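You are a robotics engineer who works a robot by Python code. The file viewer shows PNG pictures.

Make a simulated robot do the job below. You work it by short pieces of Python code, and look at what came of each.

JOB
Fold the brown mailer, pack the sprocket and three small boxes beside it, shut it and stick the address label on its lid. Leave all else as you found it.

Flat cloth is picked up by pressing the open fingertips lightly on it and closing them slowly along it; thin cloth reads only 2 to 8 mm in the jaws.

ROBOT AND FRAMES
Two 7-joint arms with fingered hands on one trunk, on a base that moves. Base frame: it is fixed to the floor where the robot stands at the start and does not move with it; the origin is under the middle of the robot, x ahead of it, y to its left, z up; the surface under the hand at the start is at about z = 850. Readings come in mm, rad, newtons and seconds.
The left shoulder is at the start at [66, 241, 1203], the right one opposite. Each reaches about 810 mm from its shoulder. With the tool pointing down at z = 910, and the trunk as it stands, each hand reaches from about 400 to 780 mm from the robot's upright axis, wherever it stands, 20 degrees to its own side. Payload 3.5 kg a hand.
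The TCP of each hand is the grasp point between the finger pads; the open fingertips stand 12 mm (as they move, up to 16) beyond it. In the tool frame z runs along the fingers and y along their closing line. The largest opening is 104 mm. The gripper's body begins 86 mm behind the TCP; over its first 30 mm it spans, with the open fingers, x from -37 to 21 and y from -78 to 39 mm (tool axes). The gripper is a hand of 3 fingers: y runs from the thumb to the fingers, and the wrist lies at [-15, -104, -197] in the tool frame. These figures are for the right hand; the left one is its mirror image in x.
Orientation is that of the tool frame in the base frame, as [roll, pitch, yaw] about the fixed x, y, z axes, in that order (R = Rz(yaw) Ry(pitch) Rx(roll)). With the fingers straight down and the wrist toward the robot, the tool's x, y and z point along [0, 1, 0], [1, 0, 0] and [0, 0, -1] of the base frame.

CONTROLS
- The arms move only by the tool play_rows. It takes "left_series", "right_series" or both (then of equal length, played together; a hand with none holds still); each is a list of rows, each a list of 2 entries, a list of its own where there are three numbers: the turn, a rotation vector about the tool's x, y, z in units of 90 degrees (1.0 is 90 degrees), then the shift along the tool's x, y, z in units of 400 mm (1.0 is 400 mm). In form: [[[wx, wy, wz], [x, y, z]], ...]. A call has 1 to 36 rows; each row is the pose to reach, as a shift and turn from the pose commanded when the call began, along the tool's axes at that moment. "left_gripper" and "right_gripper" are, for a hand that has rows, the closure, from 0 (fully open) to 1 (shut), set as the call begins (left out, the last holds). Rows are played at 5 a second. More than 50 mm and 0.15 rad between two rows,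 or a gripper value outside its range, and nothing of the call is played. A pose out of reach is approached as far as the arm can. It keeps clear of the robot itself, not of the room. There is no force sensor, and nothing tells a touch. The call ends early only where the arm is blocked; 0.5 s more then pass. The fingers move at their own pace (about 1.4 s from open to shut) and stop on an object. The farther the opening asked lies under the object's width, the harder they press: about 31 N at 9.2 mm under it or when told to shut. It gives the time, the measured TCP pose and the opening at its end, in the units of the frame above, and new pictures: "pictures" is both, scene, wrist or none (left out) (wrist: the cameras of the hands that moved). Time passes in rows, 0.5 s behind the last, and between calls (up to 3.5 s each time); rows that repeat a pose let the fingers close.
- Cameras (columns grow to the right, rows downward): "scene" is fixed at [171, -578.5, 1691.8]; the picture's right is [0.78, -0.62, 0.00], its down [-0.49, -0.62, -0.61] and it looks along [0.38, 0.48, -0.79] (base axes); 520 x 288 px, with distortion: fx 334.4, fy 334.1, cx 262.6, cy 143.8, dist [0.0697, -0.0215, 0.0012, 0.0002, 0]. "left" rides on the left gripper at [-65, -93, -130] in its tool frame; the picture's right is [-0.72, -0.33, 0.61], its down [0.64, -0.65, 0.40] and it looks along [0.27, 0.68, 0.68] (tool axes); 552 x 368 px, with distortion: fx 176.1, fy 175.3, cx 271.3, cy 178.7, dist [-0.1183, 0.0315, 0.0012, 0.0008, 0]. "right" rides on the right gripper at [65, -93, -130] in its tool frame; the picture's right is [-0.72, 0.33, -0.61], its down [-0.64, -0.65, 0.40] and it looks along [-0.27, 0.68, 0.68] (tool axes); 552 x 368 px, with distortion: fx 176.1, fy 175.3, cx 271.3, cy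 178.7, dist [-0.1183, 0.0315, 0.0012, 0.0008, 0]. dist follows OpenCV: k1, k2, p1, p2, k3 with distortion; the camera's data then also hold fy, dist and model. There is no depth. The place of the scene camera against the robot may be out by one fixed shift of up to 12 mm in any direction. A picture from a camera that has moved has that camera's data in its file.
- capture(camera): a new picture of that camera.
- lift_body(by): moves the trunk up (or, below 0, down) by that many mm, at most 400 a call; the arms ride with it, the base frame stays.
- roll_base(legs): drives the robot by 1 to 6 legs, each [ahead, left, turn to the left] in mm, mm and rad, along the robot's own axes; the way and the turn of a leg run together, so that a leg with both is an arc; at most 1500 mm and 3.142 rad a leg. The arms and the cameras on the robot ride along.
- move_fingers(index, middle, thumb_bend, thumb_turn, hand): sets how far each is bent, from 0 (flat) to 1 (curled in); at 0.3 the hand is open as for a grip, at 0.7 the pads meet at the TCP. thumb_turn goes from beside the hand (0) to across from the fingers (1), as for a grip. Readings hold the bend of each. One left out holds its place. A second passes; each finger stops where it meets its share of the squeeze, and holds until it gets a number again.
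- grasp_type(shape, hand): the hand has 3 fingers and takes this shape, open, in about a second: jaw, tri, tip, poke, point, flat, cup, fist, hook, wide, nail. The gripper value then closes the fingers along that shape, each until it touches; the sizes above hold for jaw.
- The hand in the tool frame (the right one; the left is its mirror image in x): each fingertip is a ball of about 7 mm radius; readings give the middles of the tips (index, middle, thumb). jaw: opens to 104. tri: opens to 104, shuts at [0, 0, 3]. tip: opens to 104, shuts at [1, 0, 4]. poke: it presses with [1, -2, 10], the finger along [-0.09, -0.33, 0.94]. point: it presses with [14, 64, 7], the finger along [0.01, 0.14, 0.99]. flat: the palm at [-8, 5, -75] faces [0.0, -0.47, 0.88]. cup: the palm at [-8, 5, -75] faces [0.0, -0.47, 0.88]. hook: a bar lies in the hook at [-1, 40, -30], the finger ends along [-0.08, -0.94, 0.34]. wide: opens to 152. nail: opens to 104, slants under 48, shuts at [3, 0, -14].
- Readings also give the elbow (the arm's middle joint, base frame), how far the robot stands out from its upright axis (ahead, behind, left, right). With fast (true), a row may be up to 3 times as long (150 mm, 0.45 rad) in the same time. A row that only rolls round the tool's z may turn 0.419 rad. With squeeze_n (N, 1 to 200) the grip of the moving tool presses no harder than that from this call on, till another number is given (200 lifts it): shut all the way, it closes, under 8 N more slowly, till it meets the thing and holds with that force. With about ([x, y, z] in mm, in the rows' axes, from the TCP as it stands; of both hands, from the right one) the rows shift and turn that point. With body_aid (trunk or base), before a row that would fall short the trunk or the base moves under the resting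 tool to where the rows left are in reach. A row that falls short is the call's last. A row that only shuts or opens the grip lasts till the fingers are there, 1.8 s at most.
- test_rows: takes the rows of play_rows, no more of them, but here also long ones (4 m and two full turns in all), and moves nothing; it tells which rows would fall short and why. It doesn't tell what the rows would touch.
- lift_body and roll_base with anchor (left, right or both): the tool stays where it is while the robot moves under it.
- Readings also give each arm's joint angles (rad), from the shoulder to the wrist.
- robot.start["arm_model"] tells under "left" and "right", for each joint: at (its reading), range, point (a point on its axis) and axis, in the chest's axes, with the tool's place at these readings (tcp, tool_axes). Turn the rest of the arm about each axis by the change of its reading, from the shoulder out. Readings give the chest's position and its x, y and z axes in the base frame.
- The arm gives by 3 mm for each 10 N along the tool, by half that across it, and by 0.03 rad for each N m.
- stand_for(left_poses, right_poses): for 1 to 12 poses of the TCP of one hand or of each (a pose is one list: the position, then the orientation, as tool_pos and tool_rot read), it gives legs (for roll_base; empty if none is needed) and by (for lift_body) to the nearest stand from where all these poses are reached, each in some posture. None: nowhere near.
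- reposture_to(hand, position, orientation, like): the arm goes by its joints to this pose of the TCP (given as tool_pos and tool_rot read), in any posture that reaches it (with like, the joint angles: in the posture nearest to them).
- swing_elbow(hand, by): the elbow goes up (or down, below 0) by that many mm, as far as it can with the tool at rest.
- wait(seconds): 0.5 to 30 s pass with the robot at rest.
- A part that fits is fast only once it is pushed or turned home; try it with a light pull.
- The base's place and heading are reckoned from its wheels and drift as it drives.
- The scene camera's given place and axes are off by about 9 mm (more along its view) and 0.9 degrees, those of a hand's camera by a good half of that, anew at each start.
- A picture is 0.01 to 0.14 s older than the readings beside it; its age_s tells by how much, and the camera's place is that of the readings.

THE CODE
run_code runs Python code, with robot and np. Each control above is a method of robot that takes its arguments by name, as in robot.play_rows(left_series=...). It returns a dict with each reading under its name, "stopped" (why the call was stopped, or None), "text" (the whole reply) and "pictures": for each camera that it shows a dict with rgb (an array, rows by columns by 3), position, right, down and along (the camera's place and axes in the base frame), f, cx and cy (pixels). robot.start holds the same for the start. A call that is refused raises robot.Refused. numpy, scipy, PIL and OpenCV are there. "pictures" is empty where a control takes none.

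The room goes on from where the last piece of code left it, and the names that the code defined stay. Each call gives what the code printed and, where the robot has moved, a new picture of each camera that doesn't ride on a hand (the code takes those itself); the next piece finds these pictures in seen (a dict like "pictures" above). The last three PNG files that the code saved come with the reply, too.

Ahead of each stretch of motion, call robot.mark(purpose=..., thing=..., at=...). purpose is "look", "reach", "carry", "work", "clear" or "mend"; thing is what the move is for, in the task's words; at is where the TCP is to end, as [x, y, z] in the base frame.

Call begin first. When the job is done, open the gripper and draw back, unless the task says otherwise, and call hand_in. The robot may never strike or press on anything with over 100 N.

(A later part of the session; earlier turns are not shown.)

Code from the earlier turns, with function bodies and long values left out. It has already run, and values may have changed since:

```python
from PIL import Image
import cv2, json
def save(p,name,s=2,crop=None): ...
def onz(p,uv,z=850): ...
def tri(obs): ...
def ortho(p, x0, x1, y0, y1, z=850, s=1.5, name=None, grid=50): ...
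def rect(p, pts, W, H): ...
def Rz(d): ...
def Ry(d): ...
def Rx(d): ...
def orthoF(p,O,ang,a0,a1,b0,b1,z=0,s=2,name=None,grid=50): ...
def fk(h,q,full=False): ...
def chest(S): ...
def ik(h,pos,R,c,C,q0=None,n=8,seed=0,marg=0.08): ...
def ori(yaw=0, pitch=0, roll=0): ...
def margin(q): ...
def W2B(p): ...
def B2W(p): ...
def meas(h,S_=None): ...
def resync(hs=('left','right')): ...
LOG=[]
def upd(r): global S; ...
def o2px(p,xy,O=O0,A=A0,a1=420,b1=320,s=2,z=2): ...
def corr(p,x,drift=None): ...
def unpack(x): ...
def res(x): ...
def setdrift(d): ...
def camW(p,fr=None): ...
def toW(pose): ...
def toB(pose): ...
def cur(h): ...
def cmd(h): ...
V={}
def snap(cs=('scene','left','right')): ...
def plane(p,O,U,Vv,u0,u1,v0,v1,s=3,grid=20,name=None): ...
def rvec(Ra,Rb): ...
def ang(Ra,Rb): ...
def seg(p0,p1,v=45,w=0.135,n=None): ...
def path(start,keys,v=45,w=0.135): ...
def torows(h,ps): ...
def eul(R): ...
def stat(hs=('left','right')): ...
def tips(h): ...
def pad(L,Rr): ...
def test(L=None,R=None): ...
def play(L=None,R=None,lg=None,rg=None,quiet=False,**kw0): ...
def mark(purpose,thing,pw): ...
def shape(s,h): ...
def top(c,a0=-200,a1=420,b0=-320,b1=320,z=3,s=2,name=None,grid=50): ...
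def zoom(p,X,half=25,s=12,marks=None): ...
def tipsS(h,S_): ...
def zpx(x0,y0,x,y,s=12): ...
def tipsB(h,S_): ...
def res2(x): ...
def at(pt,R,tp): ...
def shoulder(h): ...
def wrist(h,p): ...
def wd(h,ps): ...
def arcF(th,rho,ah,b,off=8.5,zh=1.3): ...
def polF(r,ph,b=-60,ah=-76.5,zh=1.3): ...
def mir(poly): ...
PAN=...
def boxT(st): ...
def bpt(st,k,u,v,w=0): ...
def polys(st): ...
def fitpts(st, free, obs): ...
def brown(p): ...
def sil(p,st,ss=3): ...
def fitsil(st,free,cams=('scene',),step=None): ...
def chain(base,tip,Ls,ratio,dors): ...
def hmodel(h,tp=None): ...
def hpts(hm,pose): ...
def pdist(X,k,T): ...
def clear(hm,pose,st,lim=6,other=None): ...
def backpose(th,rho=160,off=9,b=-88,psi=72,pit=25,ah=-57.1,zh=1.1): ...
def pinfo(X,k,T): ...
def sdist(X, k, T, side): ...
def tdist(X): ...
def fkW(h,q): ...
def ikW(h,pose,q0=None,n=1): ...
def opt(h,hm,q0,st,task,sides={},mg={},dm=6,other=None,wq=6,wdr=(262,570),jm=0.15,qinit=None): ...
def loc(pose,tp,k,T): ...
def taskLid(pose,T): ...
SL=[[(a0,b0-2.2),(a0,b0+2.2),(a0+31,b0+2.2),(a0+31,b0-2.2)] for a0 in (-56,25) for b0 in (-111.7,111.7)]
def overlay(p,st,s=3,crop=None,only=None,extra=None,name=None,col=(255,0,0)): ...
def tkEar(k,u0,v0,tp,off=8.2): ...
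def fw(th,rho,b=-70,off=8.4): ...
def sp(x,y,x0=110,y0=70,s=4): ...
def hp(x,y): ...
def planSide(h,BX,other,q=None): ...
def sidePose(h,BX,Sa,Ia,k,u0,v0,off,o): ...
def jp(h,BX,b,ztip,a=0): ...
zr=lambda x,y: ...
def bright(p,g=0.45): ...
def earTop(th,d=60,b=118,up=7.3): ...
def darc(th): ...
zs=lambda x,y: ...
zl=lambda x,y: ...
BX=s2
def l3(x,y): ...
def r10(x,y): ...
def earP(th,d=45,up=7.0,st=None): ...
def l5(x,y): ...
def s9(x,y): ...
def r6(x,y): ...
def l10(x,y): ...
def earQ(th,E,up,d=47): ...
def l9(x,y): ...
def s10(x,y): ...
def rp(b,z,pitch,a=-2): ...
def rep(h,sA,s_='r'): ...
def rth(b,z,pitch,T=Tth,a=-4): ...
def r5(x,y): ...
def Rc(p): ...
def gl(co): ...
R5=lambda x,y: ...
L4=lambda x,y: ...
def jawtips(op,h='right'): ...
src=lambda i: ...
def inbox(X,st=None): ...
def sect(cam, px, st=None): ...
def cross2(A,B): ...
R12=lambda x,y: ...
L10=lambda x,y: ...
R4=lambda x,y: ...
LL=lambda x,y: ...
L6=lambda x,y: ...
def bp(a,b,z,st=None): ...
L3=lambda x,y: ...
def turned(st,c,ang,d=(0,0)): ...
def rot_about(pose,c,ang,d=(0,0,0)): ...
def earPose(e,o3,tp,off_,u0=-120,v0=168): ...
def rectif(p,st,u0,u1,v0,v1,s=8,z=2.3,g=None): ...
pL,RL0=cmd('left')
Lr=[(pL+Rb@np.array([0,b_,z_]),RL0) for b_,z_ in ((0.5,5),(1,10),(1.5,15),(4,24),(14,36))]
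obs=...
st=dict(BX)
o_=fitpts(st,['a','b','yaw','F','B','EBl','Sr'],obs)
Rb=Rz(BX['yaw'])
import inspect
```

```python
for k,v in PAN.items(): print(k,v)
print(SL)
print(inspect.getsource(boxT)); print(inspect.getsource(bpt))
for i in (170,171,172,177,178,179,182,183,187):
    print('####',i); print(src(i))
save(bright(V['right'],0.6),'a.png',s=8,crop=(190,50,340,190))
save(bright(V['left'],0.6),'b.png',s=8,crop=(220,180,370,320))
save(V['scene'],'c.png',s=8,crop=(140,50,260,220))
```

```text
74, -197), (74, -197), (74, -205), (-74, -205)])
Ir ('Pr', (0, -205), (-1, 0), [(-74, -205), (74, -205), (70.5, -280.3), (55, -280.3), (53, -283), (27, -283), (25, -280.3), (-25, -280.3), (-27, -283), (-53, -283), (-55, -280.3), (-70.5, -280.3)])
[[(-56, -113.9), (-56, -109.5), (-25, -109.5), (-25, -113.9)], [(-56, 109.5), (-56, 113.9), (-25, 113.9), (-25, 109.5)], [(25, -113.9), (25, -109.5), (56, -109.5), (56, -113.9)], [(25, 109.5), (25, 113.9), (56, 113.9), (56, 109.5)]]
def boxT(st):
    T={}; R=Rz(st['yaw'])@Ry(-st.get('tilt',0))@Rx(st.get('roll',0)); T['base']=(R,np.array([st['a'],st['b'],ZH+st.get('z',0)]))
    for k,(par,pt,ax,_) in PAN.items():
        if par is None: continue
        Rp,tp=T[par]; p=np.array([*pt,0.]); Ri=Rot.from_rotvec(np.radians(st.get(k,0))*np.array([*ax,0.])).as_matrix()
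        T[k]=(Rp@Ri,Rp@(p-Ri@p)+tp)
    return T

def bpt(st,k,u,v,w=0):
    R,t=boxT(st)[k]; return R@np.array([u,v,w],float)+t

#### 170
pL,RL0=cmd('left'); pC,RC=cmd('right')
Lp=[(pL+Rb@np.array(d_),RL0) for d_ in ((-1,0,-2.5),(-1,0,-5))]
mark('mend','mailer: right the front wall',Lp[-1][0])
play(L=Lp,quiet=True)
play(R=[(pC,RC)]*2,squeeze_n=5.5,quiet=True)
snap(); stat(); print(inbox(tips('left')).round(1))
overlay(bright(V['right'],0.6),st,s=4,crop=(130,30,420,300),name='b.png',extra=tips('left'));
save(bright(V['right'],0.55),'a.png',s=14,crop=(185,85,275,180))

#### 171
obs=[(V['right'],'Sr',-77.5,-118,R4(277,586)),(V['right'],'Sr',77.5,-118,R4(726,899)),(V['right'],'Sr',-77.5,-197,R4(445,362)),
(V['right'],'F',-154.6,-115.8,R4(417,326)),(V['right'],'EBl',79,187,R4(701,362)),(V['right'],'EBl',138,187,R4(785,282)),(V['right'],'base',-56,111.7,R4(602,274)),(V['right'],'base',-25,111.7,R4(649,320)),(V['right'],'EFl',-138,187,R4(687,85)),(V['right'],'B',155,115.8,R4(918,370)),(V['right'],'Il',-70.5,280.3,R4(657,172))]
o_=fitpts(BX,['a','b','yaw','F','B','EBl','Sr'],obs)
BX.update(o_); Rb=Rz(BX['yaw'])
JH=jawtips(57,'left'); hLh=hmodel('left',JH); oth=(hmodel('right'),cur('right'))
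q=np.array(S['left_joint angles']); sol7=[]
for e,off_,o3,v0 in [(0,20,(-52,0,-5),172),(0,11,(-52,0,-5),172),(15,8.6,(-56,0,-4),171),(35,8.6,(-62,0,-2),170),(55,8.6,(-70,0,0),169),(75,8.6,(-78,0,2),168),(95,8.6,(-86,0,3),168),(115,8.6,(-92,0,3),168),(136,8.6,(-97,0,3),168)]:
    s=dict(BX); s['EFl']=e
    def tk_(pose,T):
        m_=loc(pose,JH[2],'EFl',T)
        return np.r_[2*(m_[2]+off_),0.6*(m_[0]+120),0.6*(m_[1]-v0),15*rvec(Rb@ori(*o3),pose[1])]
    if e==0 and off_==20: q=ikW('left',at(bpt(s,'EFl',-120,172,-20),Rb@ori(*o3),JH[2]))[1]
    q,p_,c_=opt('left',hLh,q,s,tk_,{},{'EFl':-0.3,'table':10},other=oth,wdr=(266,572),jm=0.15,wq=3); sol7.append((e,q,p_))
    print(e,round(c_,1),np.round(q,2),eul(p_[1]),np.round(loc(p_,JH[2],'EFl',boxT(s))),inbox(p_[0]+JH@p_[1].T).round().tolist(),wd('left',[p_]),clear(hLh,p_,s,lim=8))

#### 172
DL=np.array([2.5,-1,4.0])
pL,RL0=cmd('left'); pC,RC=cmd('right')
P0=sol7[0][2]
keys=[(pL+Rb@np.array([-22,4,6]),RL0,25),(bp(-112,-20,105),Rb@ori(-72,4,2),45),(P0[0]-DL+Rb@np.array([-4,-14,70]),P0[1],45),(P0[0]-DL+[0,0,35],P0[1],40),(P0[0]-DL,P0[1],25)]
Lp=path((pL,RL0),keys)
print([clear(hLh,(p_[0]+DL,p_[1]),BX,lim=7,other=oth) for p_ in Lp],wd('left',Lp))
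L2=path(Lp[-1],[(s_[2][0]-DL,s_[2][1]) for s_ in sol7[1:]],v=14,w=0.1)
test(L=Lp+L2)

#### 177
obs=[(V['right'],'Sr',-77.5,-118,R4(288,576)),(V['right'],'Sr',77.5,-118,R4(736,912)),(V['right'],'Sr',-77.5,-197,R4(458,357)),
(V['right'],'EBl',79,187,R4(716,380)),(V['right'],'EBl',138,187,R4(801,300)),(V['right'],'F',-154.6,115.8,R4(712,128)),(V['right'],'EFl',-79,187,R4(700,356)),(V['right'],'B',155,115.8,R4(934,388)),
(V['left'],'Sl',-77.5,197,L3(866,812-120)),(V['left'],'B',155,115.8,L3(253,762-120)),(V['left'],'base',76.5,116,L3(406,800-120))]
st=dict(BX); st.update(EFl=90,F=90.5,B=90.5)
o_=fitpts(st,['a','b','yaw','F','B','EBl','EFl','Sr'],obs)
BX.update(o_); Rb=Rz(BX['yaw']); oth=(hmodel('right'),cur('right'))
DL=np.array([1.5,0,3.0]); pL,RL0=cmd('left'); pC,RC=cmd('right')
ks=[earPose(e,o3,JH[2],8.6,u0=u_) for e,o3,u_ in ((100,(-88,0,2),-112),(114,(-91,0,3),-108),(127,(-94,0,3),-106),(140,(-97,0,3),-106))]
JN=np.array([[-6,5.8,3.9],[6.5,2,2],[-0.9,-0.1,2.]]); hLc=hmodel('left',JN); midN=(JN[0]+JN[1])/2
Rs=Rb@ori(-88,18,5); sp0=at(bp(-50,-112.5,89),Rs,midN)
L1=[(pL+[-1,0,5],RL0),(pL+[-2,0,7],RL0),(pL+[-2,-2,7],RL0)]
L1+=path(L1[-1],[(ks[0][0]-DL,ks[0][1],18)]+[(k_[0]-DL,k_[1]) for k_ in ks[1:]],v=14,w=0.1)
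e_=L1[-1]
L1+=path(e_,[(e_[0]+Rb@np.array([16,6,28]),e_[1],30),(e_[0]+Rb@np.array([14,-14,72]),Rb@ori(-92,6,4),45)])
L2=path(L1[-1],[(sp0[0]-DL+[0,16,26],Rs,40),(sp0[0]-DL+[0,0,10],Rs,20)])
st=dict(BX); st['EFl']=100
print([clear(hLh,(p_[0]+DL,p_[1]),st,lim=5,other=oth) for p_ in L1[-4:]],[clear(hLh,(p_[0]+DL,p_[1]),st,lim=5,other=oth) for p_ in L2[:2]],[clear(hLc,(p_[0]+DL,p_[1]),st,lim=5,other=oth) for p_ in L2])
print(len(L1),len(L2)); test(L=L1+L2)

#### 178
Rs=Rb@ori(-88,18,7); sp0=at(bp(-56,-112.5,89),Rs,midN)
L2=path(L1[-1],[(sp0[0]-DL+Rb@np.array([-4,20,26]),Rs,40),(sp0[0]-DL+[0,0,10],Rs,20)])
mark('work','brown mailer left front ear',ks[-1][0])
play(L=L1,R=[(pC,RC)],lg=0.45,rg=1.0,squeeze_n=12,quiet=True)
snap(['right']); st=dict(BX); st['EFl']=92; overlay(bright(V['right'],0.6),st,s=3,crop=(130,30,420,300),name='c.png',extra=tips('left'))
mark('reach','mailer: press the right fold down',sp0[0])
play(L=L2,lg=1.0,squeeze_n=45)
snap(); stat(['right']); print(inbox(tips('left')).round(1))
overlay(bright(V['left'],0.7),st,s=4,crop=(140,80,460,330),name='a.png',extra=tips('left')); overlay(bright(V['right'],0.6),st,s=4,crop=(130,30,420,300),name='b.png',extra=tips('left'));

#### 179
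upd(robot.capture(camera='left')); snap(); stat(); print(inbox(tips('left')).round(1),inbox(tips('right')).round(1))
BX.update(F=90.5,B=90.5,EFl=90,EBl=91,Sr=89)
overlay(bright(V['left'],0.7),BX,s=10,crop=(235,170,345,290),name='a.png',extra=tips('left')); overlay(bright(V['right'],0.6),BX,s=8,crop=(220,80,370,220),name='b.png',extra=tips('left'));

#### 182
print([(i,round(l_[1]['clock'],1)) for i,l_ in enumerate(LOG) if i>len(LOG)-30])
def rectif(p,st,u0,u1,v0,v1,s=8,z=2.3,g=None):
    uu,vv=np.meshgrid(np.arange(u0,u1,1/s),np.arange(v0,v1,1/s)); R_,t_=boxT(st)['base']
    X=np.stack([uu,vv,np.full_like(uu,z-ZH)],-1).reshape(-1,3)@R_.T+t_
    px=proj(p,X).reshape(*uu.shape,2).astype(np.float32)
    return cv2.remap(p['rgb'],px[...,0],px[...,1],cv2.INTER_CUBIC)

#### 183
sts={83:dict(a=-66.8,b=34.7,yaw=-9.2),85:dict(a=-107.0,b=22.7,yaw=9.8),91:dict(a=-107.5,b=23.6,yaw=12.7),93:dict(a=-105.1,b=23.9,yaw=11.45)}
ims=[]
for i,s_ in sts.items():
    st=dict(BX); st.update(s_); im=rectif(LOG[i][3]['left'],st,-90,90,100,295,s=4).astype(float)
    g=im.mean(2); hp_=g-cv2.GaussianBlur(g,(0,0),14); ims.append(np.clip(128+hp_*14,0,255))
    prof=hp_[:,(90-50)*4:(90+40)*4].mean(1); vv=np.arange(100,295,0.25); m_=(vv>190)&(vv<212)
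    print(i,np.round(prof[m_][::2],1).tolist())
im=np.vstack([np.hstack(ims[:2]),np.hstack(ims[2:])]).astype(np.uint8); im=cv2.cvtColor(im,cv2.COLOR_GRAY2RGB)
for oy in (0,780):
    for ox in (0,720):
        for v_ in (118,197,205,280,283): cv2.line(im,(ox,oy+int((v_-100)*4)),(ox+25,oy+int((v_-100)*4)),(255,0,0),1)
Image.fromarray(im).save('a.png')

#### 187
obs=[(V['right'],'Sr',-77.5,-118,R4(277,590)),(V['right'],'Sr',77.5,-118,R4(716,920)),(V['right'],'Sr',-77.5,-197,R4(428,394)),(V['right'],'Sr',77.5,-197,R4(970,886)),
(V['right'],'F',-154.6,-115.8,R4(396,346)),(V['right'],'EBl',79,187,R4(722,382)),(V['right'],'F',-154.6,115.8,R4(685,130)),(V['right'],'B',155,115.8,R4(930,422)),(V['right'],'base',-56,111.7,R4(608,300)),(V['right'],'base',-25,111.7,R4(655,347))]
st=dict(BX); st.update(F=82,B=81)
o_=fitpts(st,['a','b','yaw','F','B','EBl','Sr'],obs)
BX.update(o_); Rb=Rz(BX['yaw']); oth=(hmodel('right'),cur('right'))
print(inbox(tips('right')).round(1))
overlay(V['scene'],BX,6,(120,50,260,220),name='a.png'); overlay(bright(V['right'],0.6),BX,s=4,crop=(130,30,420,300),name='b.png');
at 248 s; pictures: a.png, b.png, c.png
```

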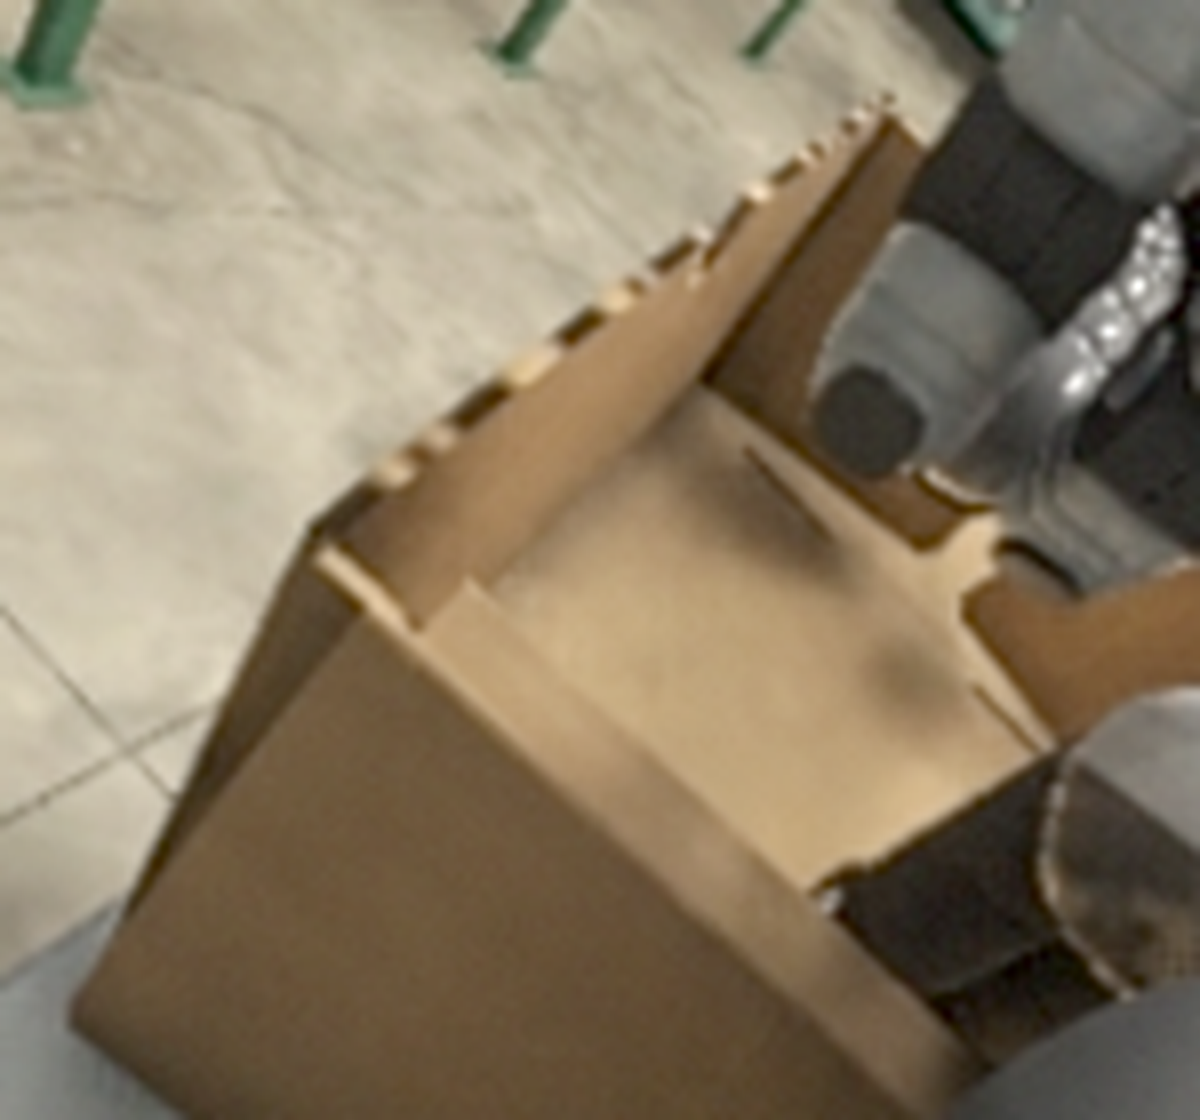

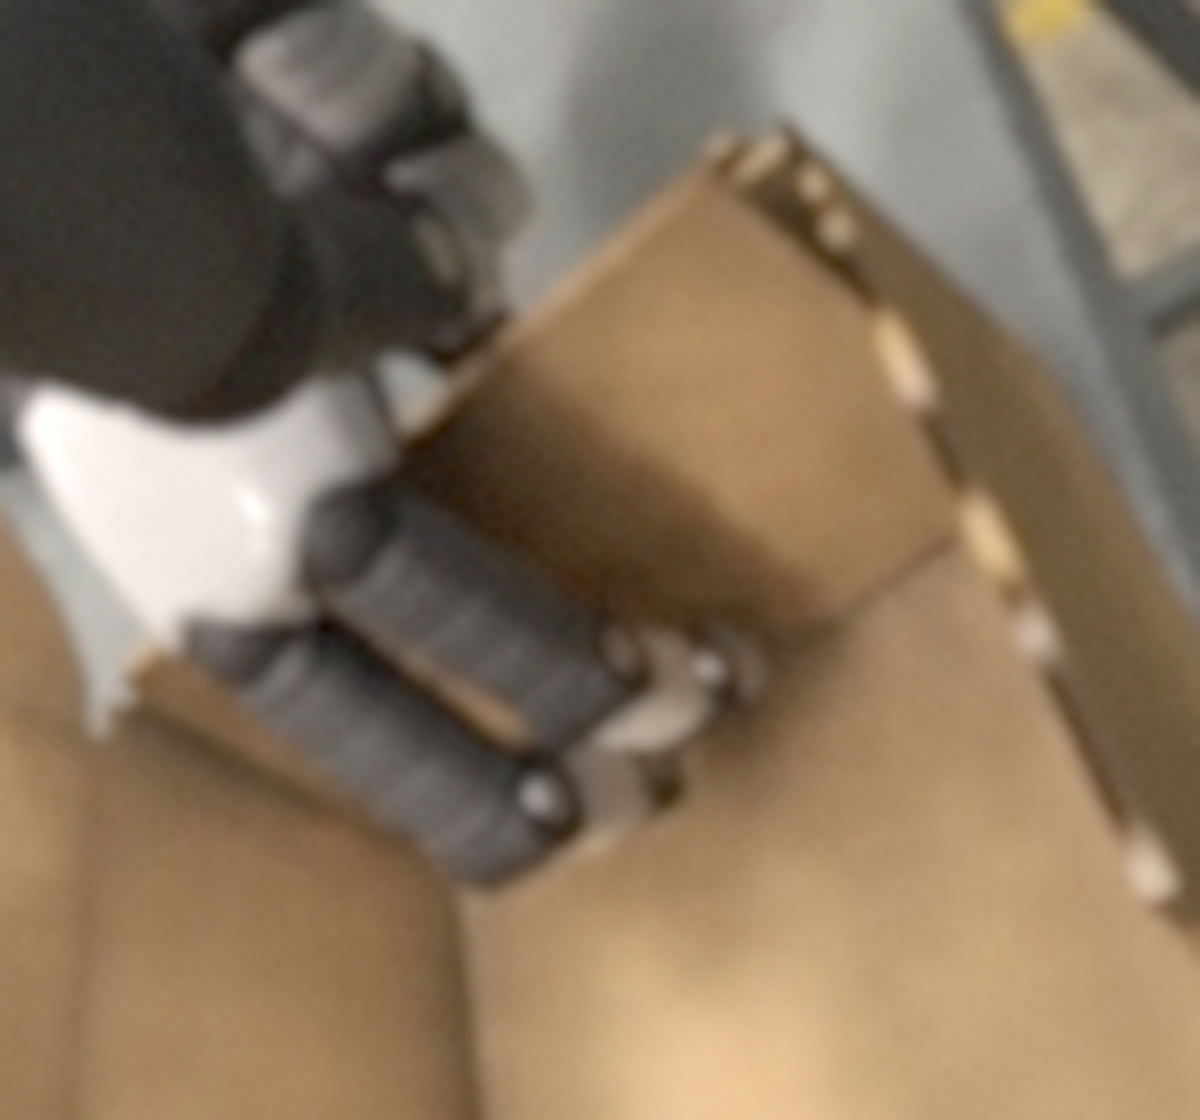

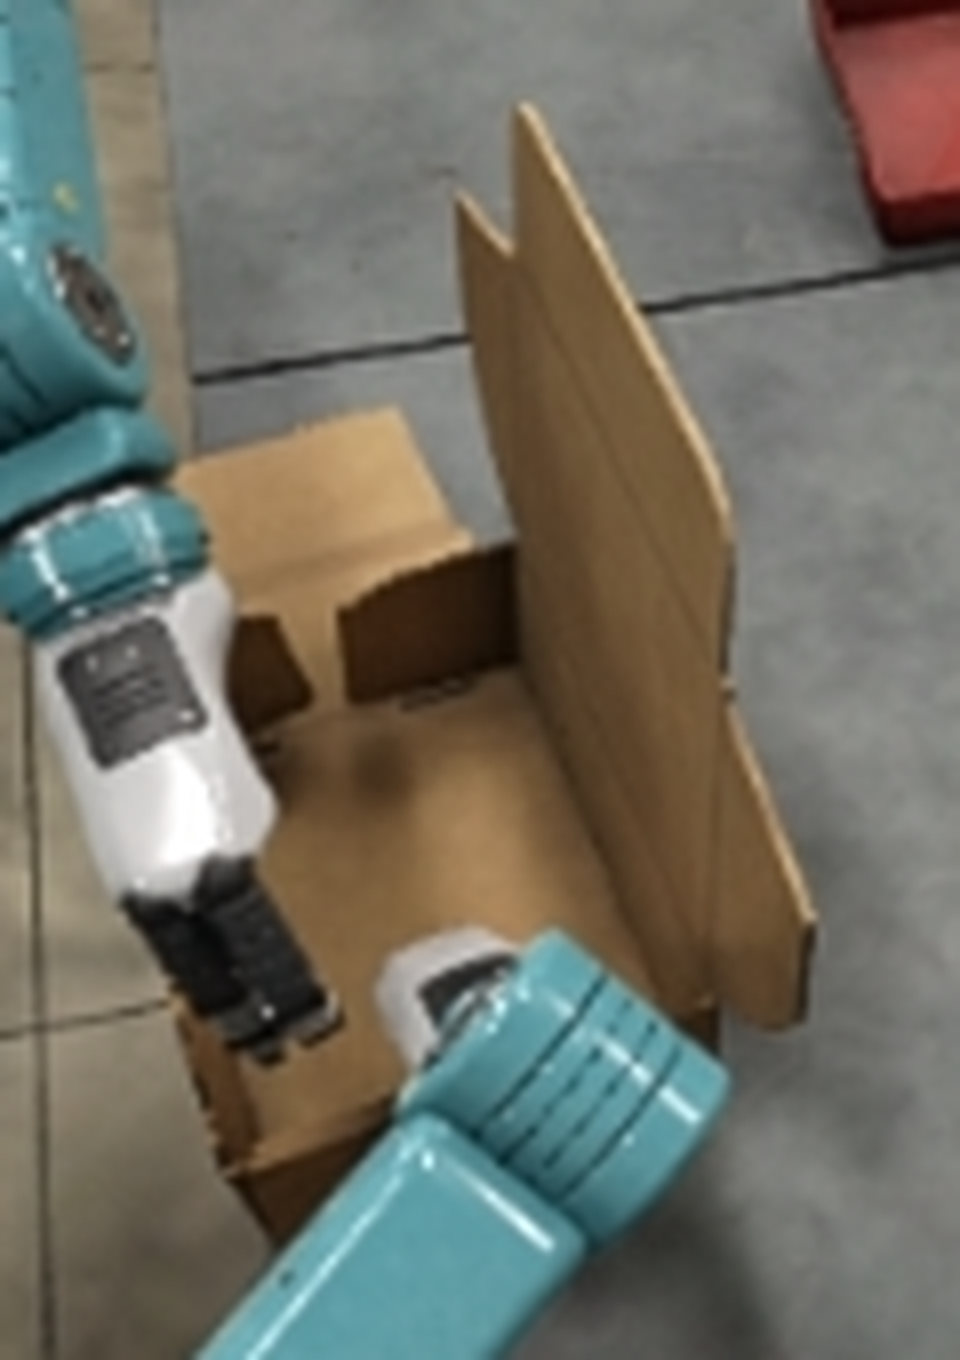

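```python
print([(i,round(l_[1]['clock'],1)) for i,l_ in enumerate(LOG) if i>len(LOG)-16])
def sheet(idx,cam,crop,s,name,g=0.6,cols=3):
    ims=[]
    for i in idx:
        im=Image.fromarray(bright(LOG[i][3][cam],g)['rgb']).crop(crop); im=im.resize((int(im.width*s),int(im.height*s)),Image.LANCZOS); a_=np.array(im); cv2.putText(a_,'%d t=%.0f'%(i,LOG[i][1]['clock']),(5,20),0,0.7,(255,0,0),2); ims.append(a_)
    while len(ims)%cols: ims.append(ims[0]*0)
    Image.fromarray(np.vstack([np.hstack(ims[j:j+cols]) for j in range(0,len(ims),cols)])).save(name)
n=len(LOG); idx=[n-8,n-7,n-6,n-5,n-3,n-2]
sheet(idx,'right',(210,80,330,200),5,'a.png')
sheet(idx,'left',(235,180,355,300),5,'b.png')
for i in idx:
    s_=LOG[i][1]; print(i,s_['left_opening'],s_['right_opening'])
```

```text
[(90, 220.9), (91, 223.7), (92, 225.6), (93, 228.1), (94, 232.7), (95, 235.8), (96, 237.5), (97, 237.5), (98, 239.3), (99, 241.8), (100, 244.0), (101, 245.1), (102, 246.5), (103, 248.0), (104, 248.0)]
97 6.8 5.8
98 0.1 5.9
99 0.1 29.6
100 0.1 29.5
102 0.1 28.8
103 0.1 28.9
at 248 s; pictures: a.png, b.png
```

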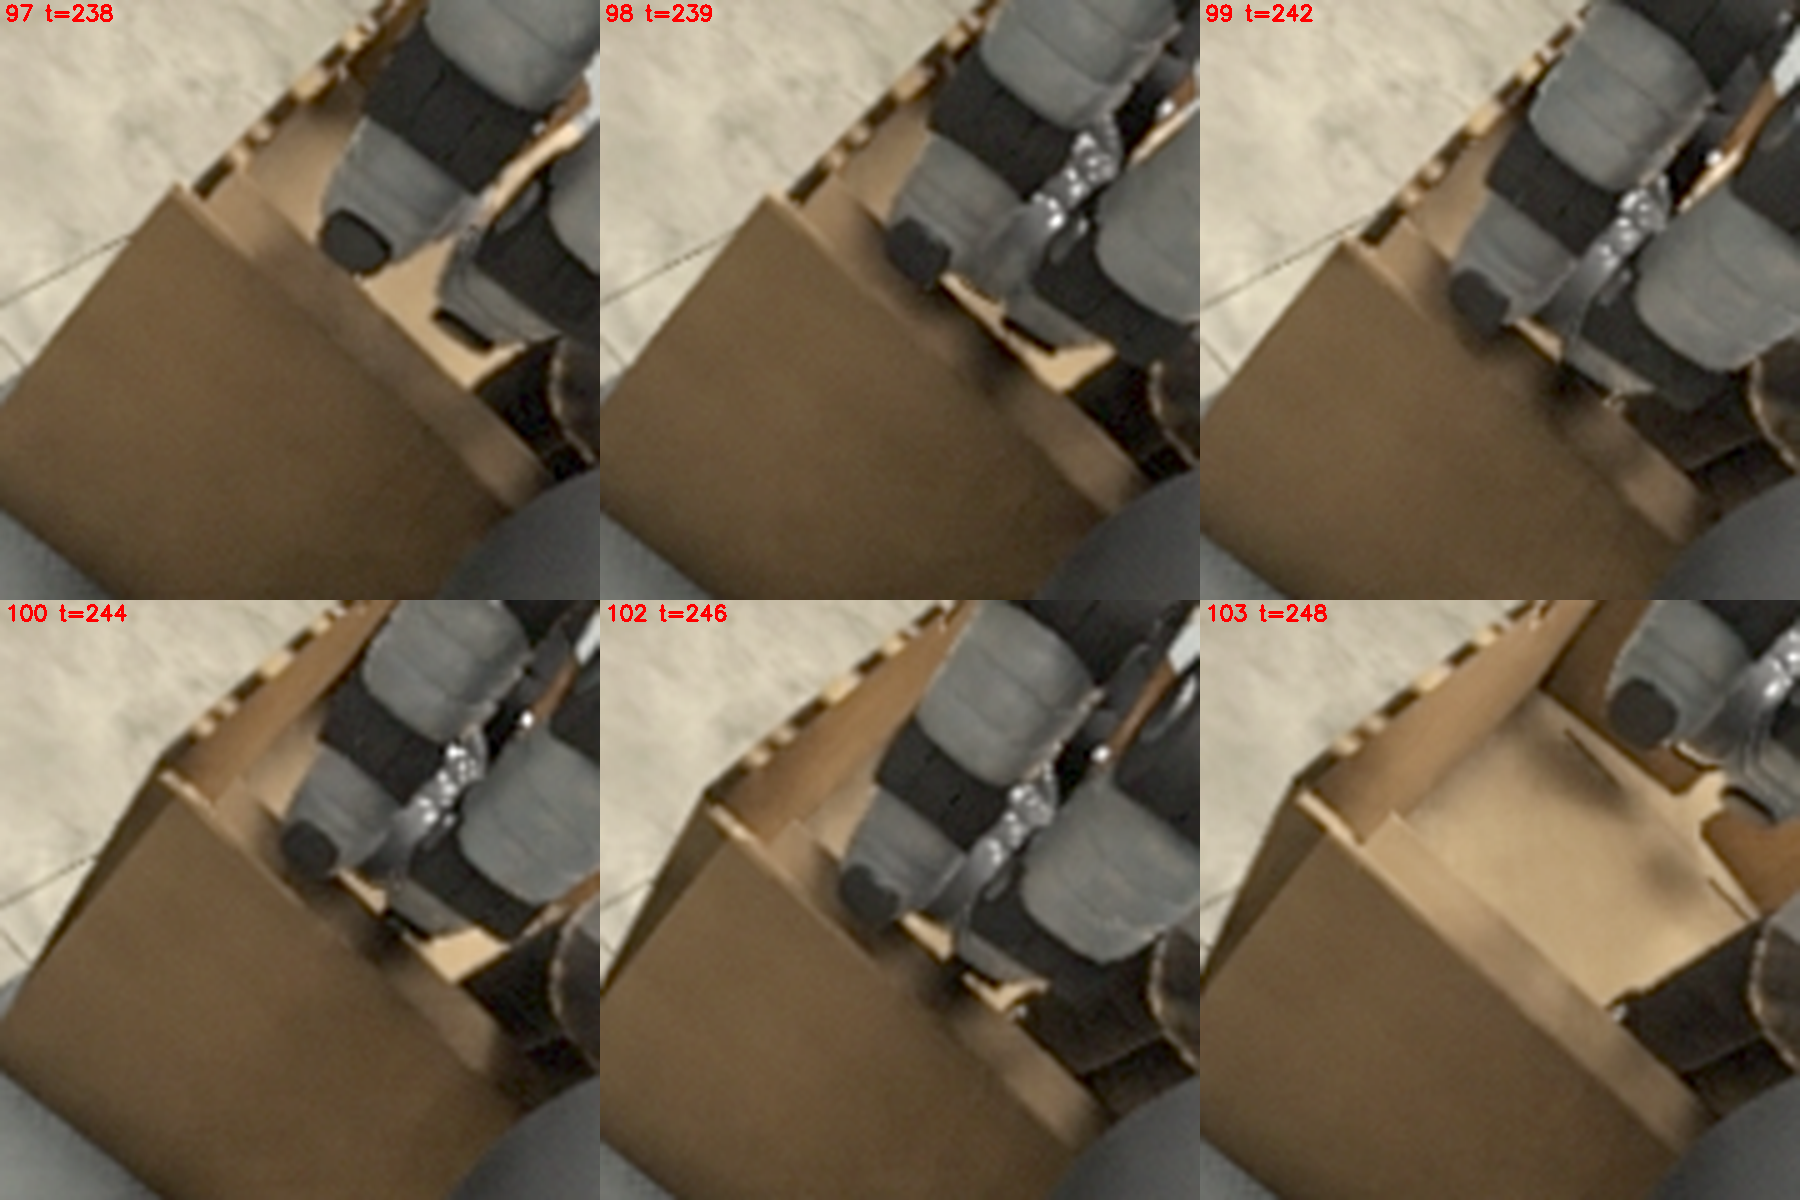

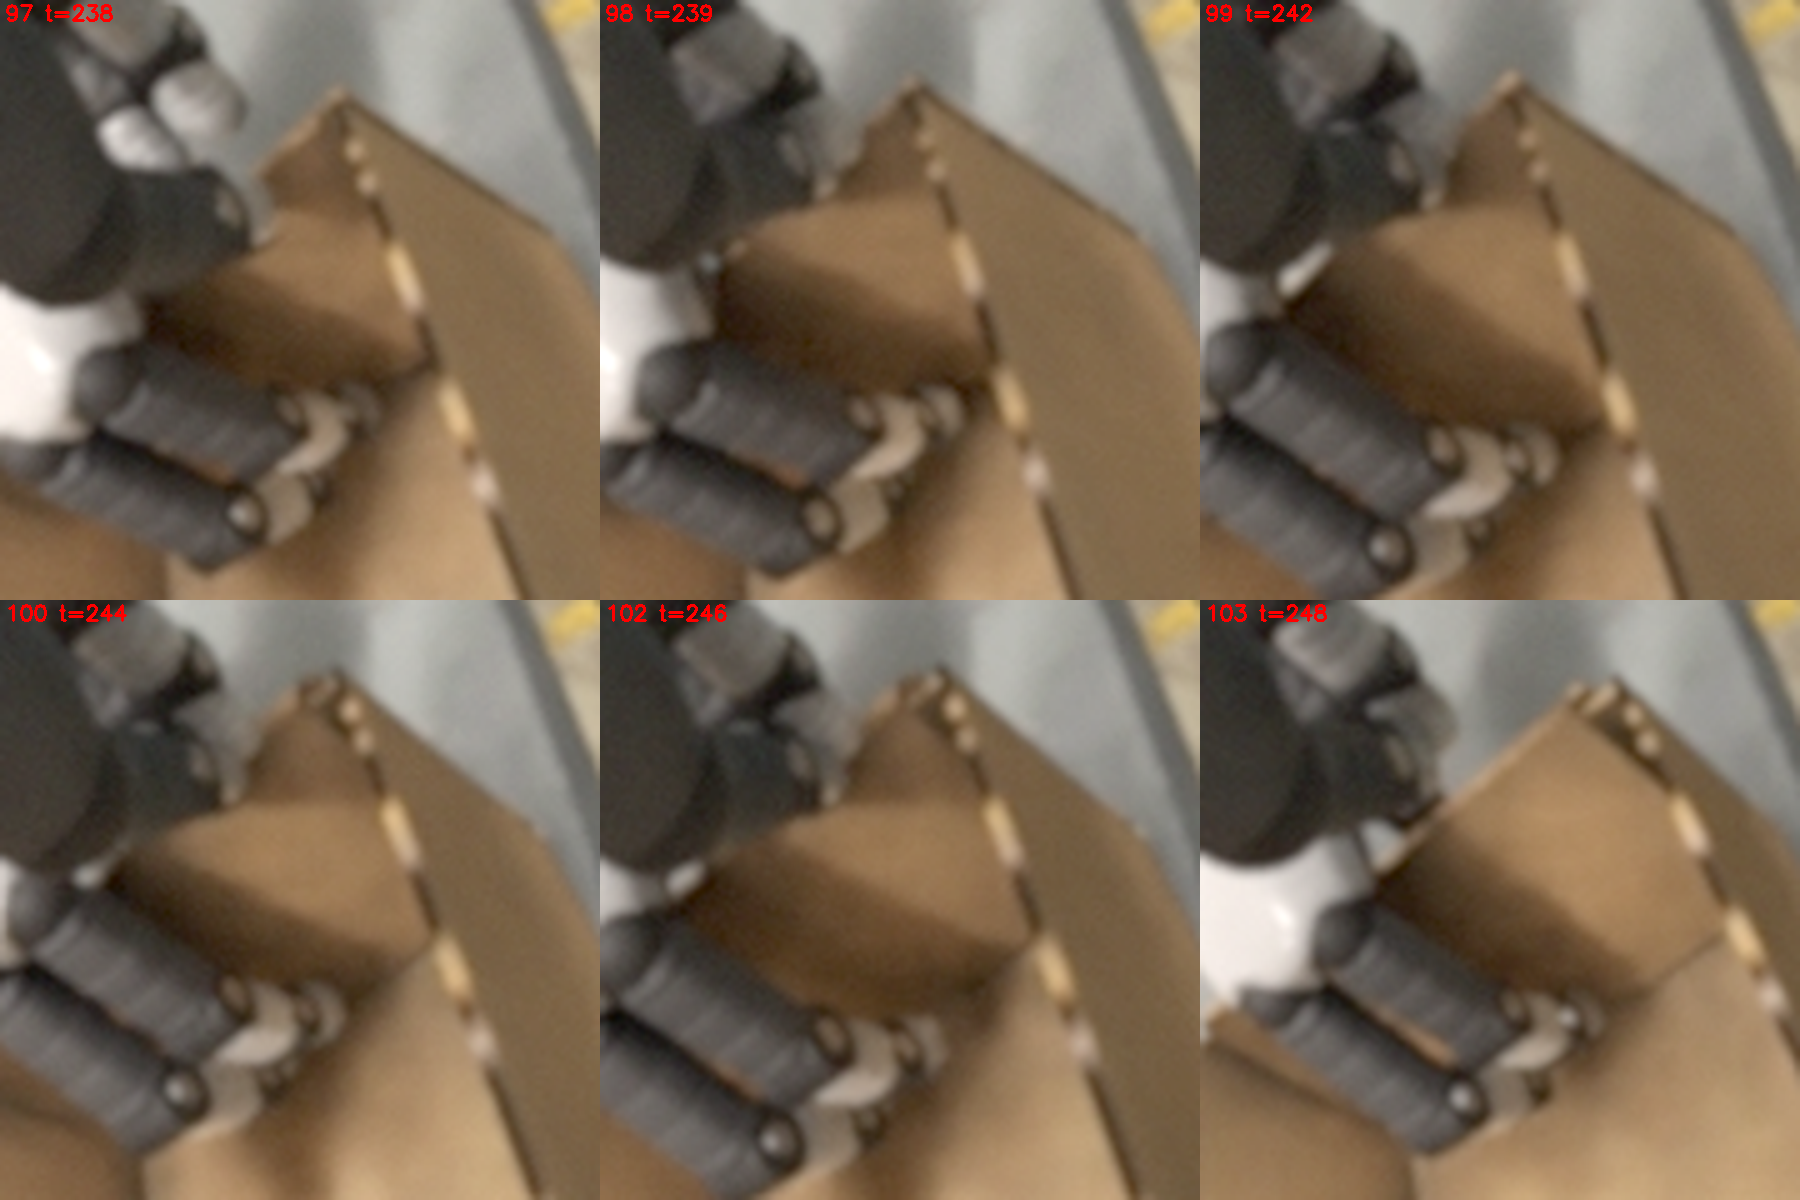

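```python
Rb=Rz(BX['yaw']); oth=(hmodel('right'),cur('right')); DL=np.array([3,0.5,4.5])
J6=jawtips(42,'left'); hL6=hmodel('left',J6)
Rp=Rb@ori(-92,3,17); tp_=np.array([0.5,0,3.5])
g0=at(bpt(BX,'EBl',76.5+43,115.5+49),Rp,tp_)
pL,RL0=cmd('left')
keys=[(pL+Rb@np.array([10,60,14]),Rb@ori(-89,13,10),45),(g0[0]-DL+Rb@np.array([-18,-25,75]),Rp,48),(g0[0]-DL+Rb@np.array([-10,0,42]),Rp,35),(g0[0]-DL,Rp,22)]
Lp=path((pL,RL0),keys)
print(len(Lp),[clear(hL6,(p_[0]+DL,p_[1]),BX,lim=7,other=oth) for p_ in Lp],wd('left',Lp))
test(L=Lp)
```

```text
9 [{'mid-otherhand+10': 4, 'midTip-otherhand+10': 3}, {}, {}, {}, {}, {}, {}, {}, {}] [352, 339, 335, 335, 337, 340, 345, 355, 365]
9 rows: every row is in reach
left fingertips at the last pose, as now bent (base frame): [[415.0, 96.0, 897.0], [432.0, 94.0, 903.0], [423.0, 100.0, 902.0]]
at 248 s; pictures: scene
```

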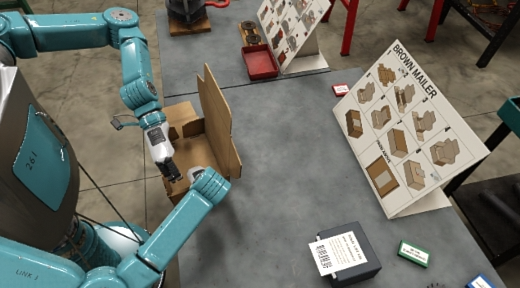

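```python
mark('mend','mailer: right the back wall by its ear',g0[0])
play(L=Lp[:7],lg=0.6)
snap(); print(inbox(tips('left')).round(1))
overlay(bright(V['left'],0.7),BX,s=3,crop=(100,40,552,368),name='a.png',extra=tips('left')); overlay(bright(V['right'],0.6),BX,s=4,crop=(130,30,420,300),name='b.png',extra=tips('left'));
```

```text
left at [-97.1 136.   93.3] [-81.7   3.5  17.8] dev [ 4.  -1.5  2. ] 0.9deg open 41.1 q [ 1.6   0.97 -1.71  2.07  1.36 -0.64 -0.38]
   tips [[-98.2, 107.6, 88.4], [-81.8, 109.8, 94.4], [-100.1, 164.2, 88.9]] tool [[-6.4, 27.7, 4.8], [11.2, 27.9, 4.2], [-0.2, -28.6, 2.8]]
[[ 17.3  82.8  88.4]
 [ 33.9  82.1  94.4]
 [ 25.4 138.9  88.9]]
at 250 s; pictures: scene, a.png, b.png
```

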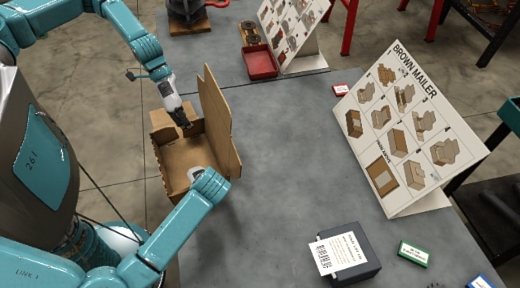

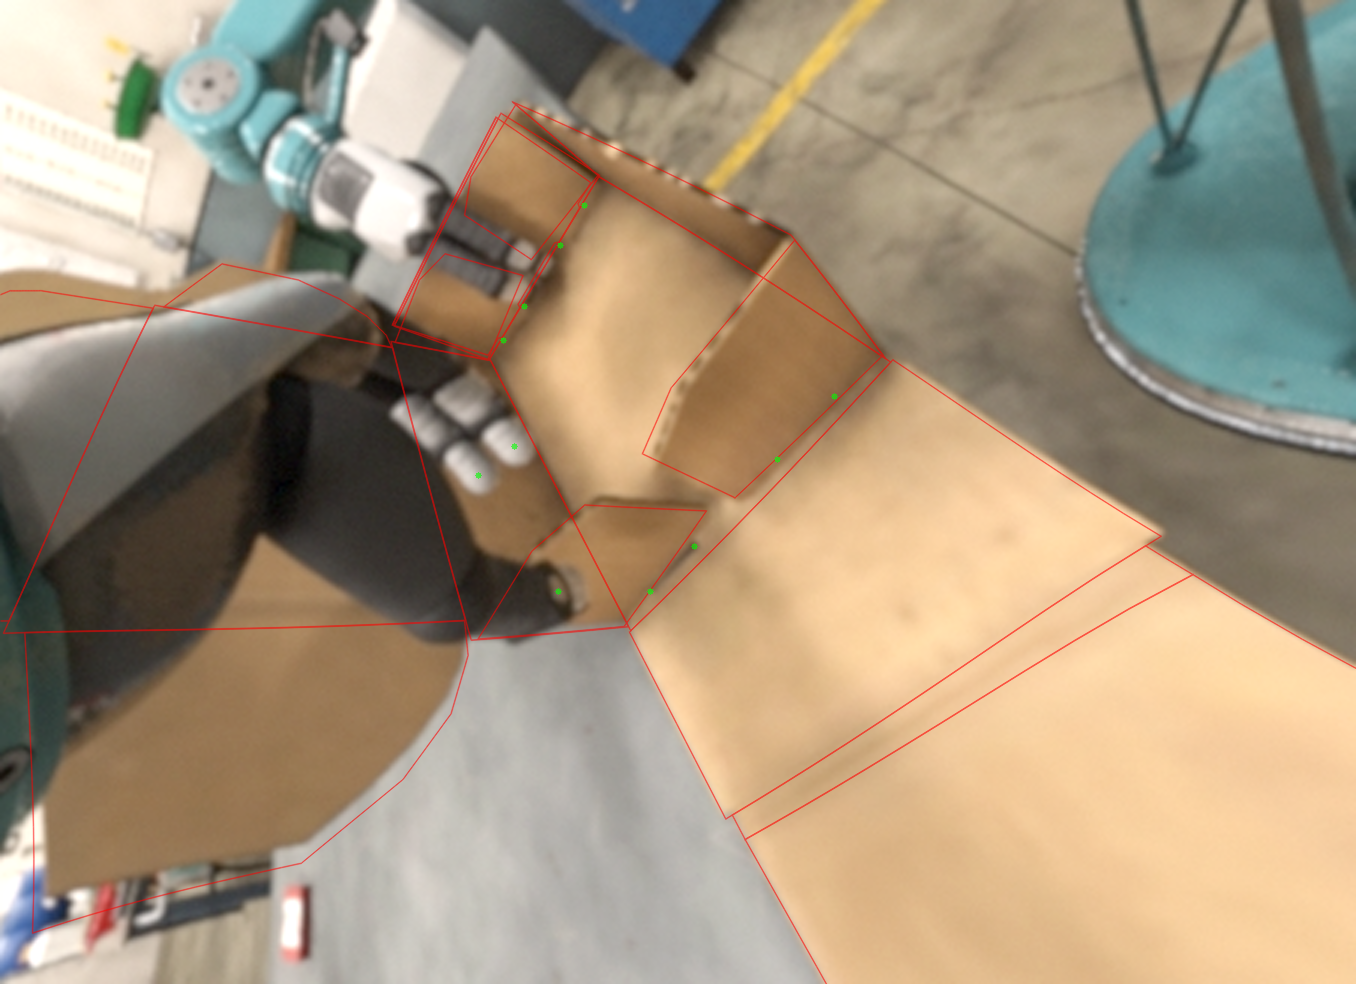

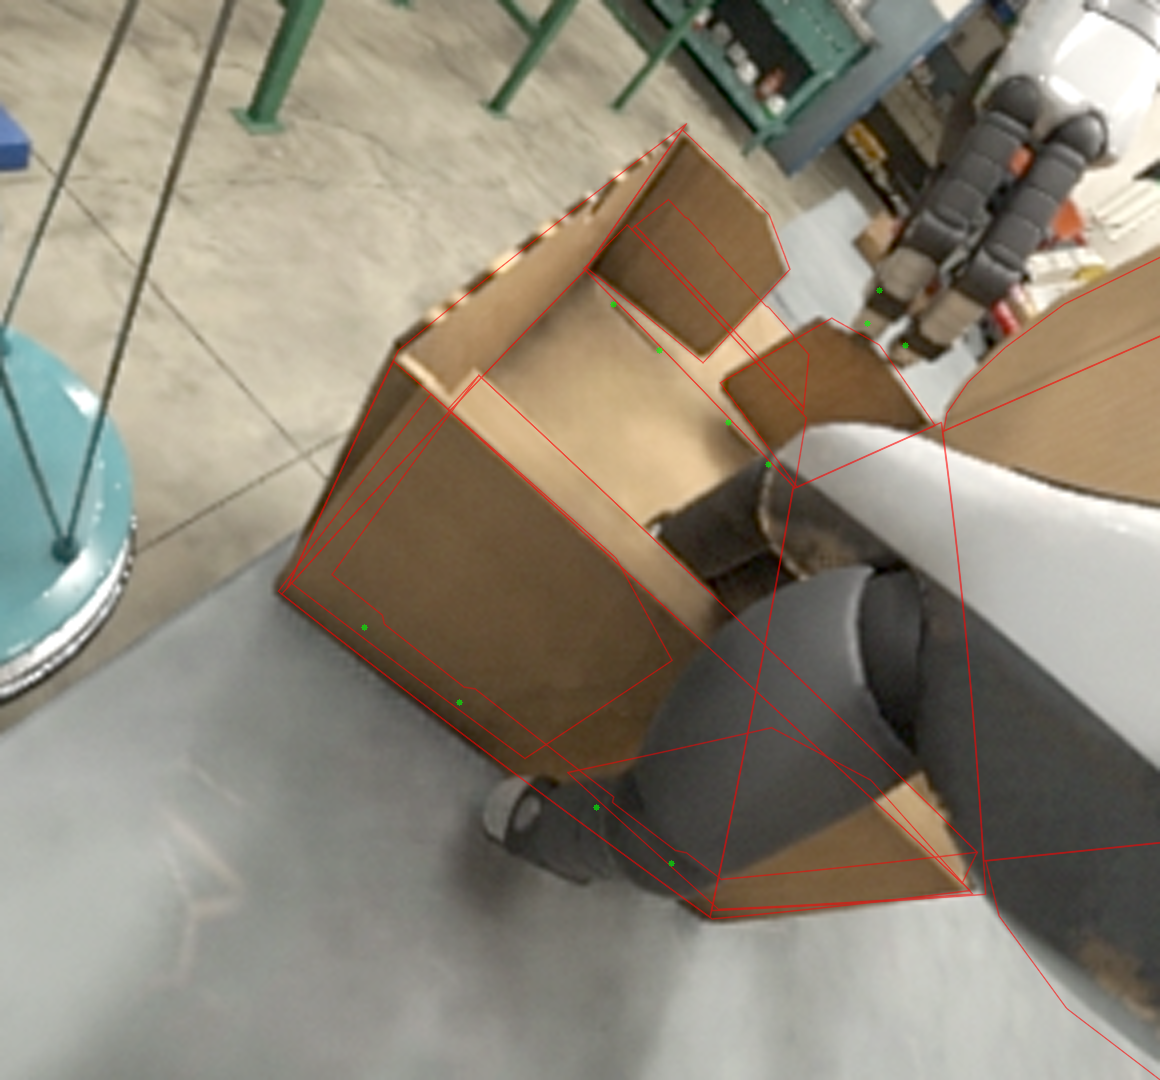

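```python
DL=np.array([4,-0.5,3.5])
play(L=path(cmd('left'),[(g0[0]-DL,Rp)],v=22),quiet=True)
play(L=[(g0[0]-DL,Rp)]*3,lg=1.0,squeeze_n=45)
st=dict(BX); keys=[]
for B_,ex in ((85,0.5),(88,1.5),(90.5,2.5),(90.5,4.5)):
    st['B']=B_; R_=Rb@Ry(-(B_-82)*0.6)@ori(-92,3,17)
    k_=at(bpt(st,'EBl',76.5+43,115.5+49),R_,tp_); keys.append((k_[0]-DL-[0,0,ex],R_))
play(L=keys)
snap(); st['B']=90; stat(['right'])
overlay(bright(V['left'],0.7),st,s=3,crop=(100,40,552,368),name='a.png',extra=tips('left')); overlay(bright(V['right'],0.6),st,s=4,crop=(130,30,420,300),name='b.png',extra=tips('left'));
```

```text
left at [-91.8 141.3  52.7] [-81.6   3.5  17.7] dev [0.5 1.1 2.4] 0.9deg open 0.1 q [ 1.51  0.96 -1.74  2.    1.31 -0.57 -0.43]
   tips [[-96.0, 138.6, 47.5], [-79.0, 140.0, 52.5], [-91.9, 150.3, 49.6]] tool [[-5.9, 1.9, 3.7], [11.8, 3.0, 4.2], [0.3, -9.0, 2.8]]
left at [-97.7 138.9  45.4] [-81.6   3.6  22.8] dev [ 1.7 -0.1  6.7] 1.0deg open 0.1 q [ 1.44  0.98 -1.72  2.07  1.06 -0.55 -0.28]
   tips [[-101.4, 136.2, 39.8], [-84.2, 139.0, 47.9], [-97.5, 147.8, 42.4]] tool [[-5.9, 1.9, 3.7], [13.3, 1.7, 3.0], [0.3, -9.0, 2.8]]
right at [-87.7 -90.9  24. ] [99.7 -0.   0.5] dev [-1.2 -2.9 -4.8] 1.7deg open 28.9 q [ 0.99  0.47 -0.9   1.46  1.47 -1.42 -1.02]
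   tips [[-97.0, -71.7, 19.6], [-80.1, -68.0, 20.2], [-83.8, -113.2, 20.7]] tool [[5.9, 20.5, 4.4], [-11.4, 21.2, 3.7], [-0.1, -22.7, 3.3]]
at 254 s; pictures: scene, a.png, b.png
```

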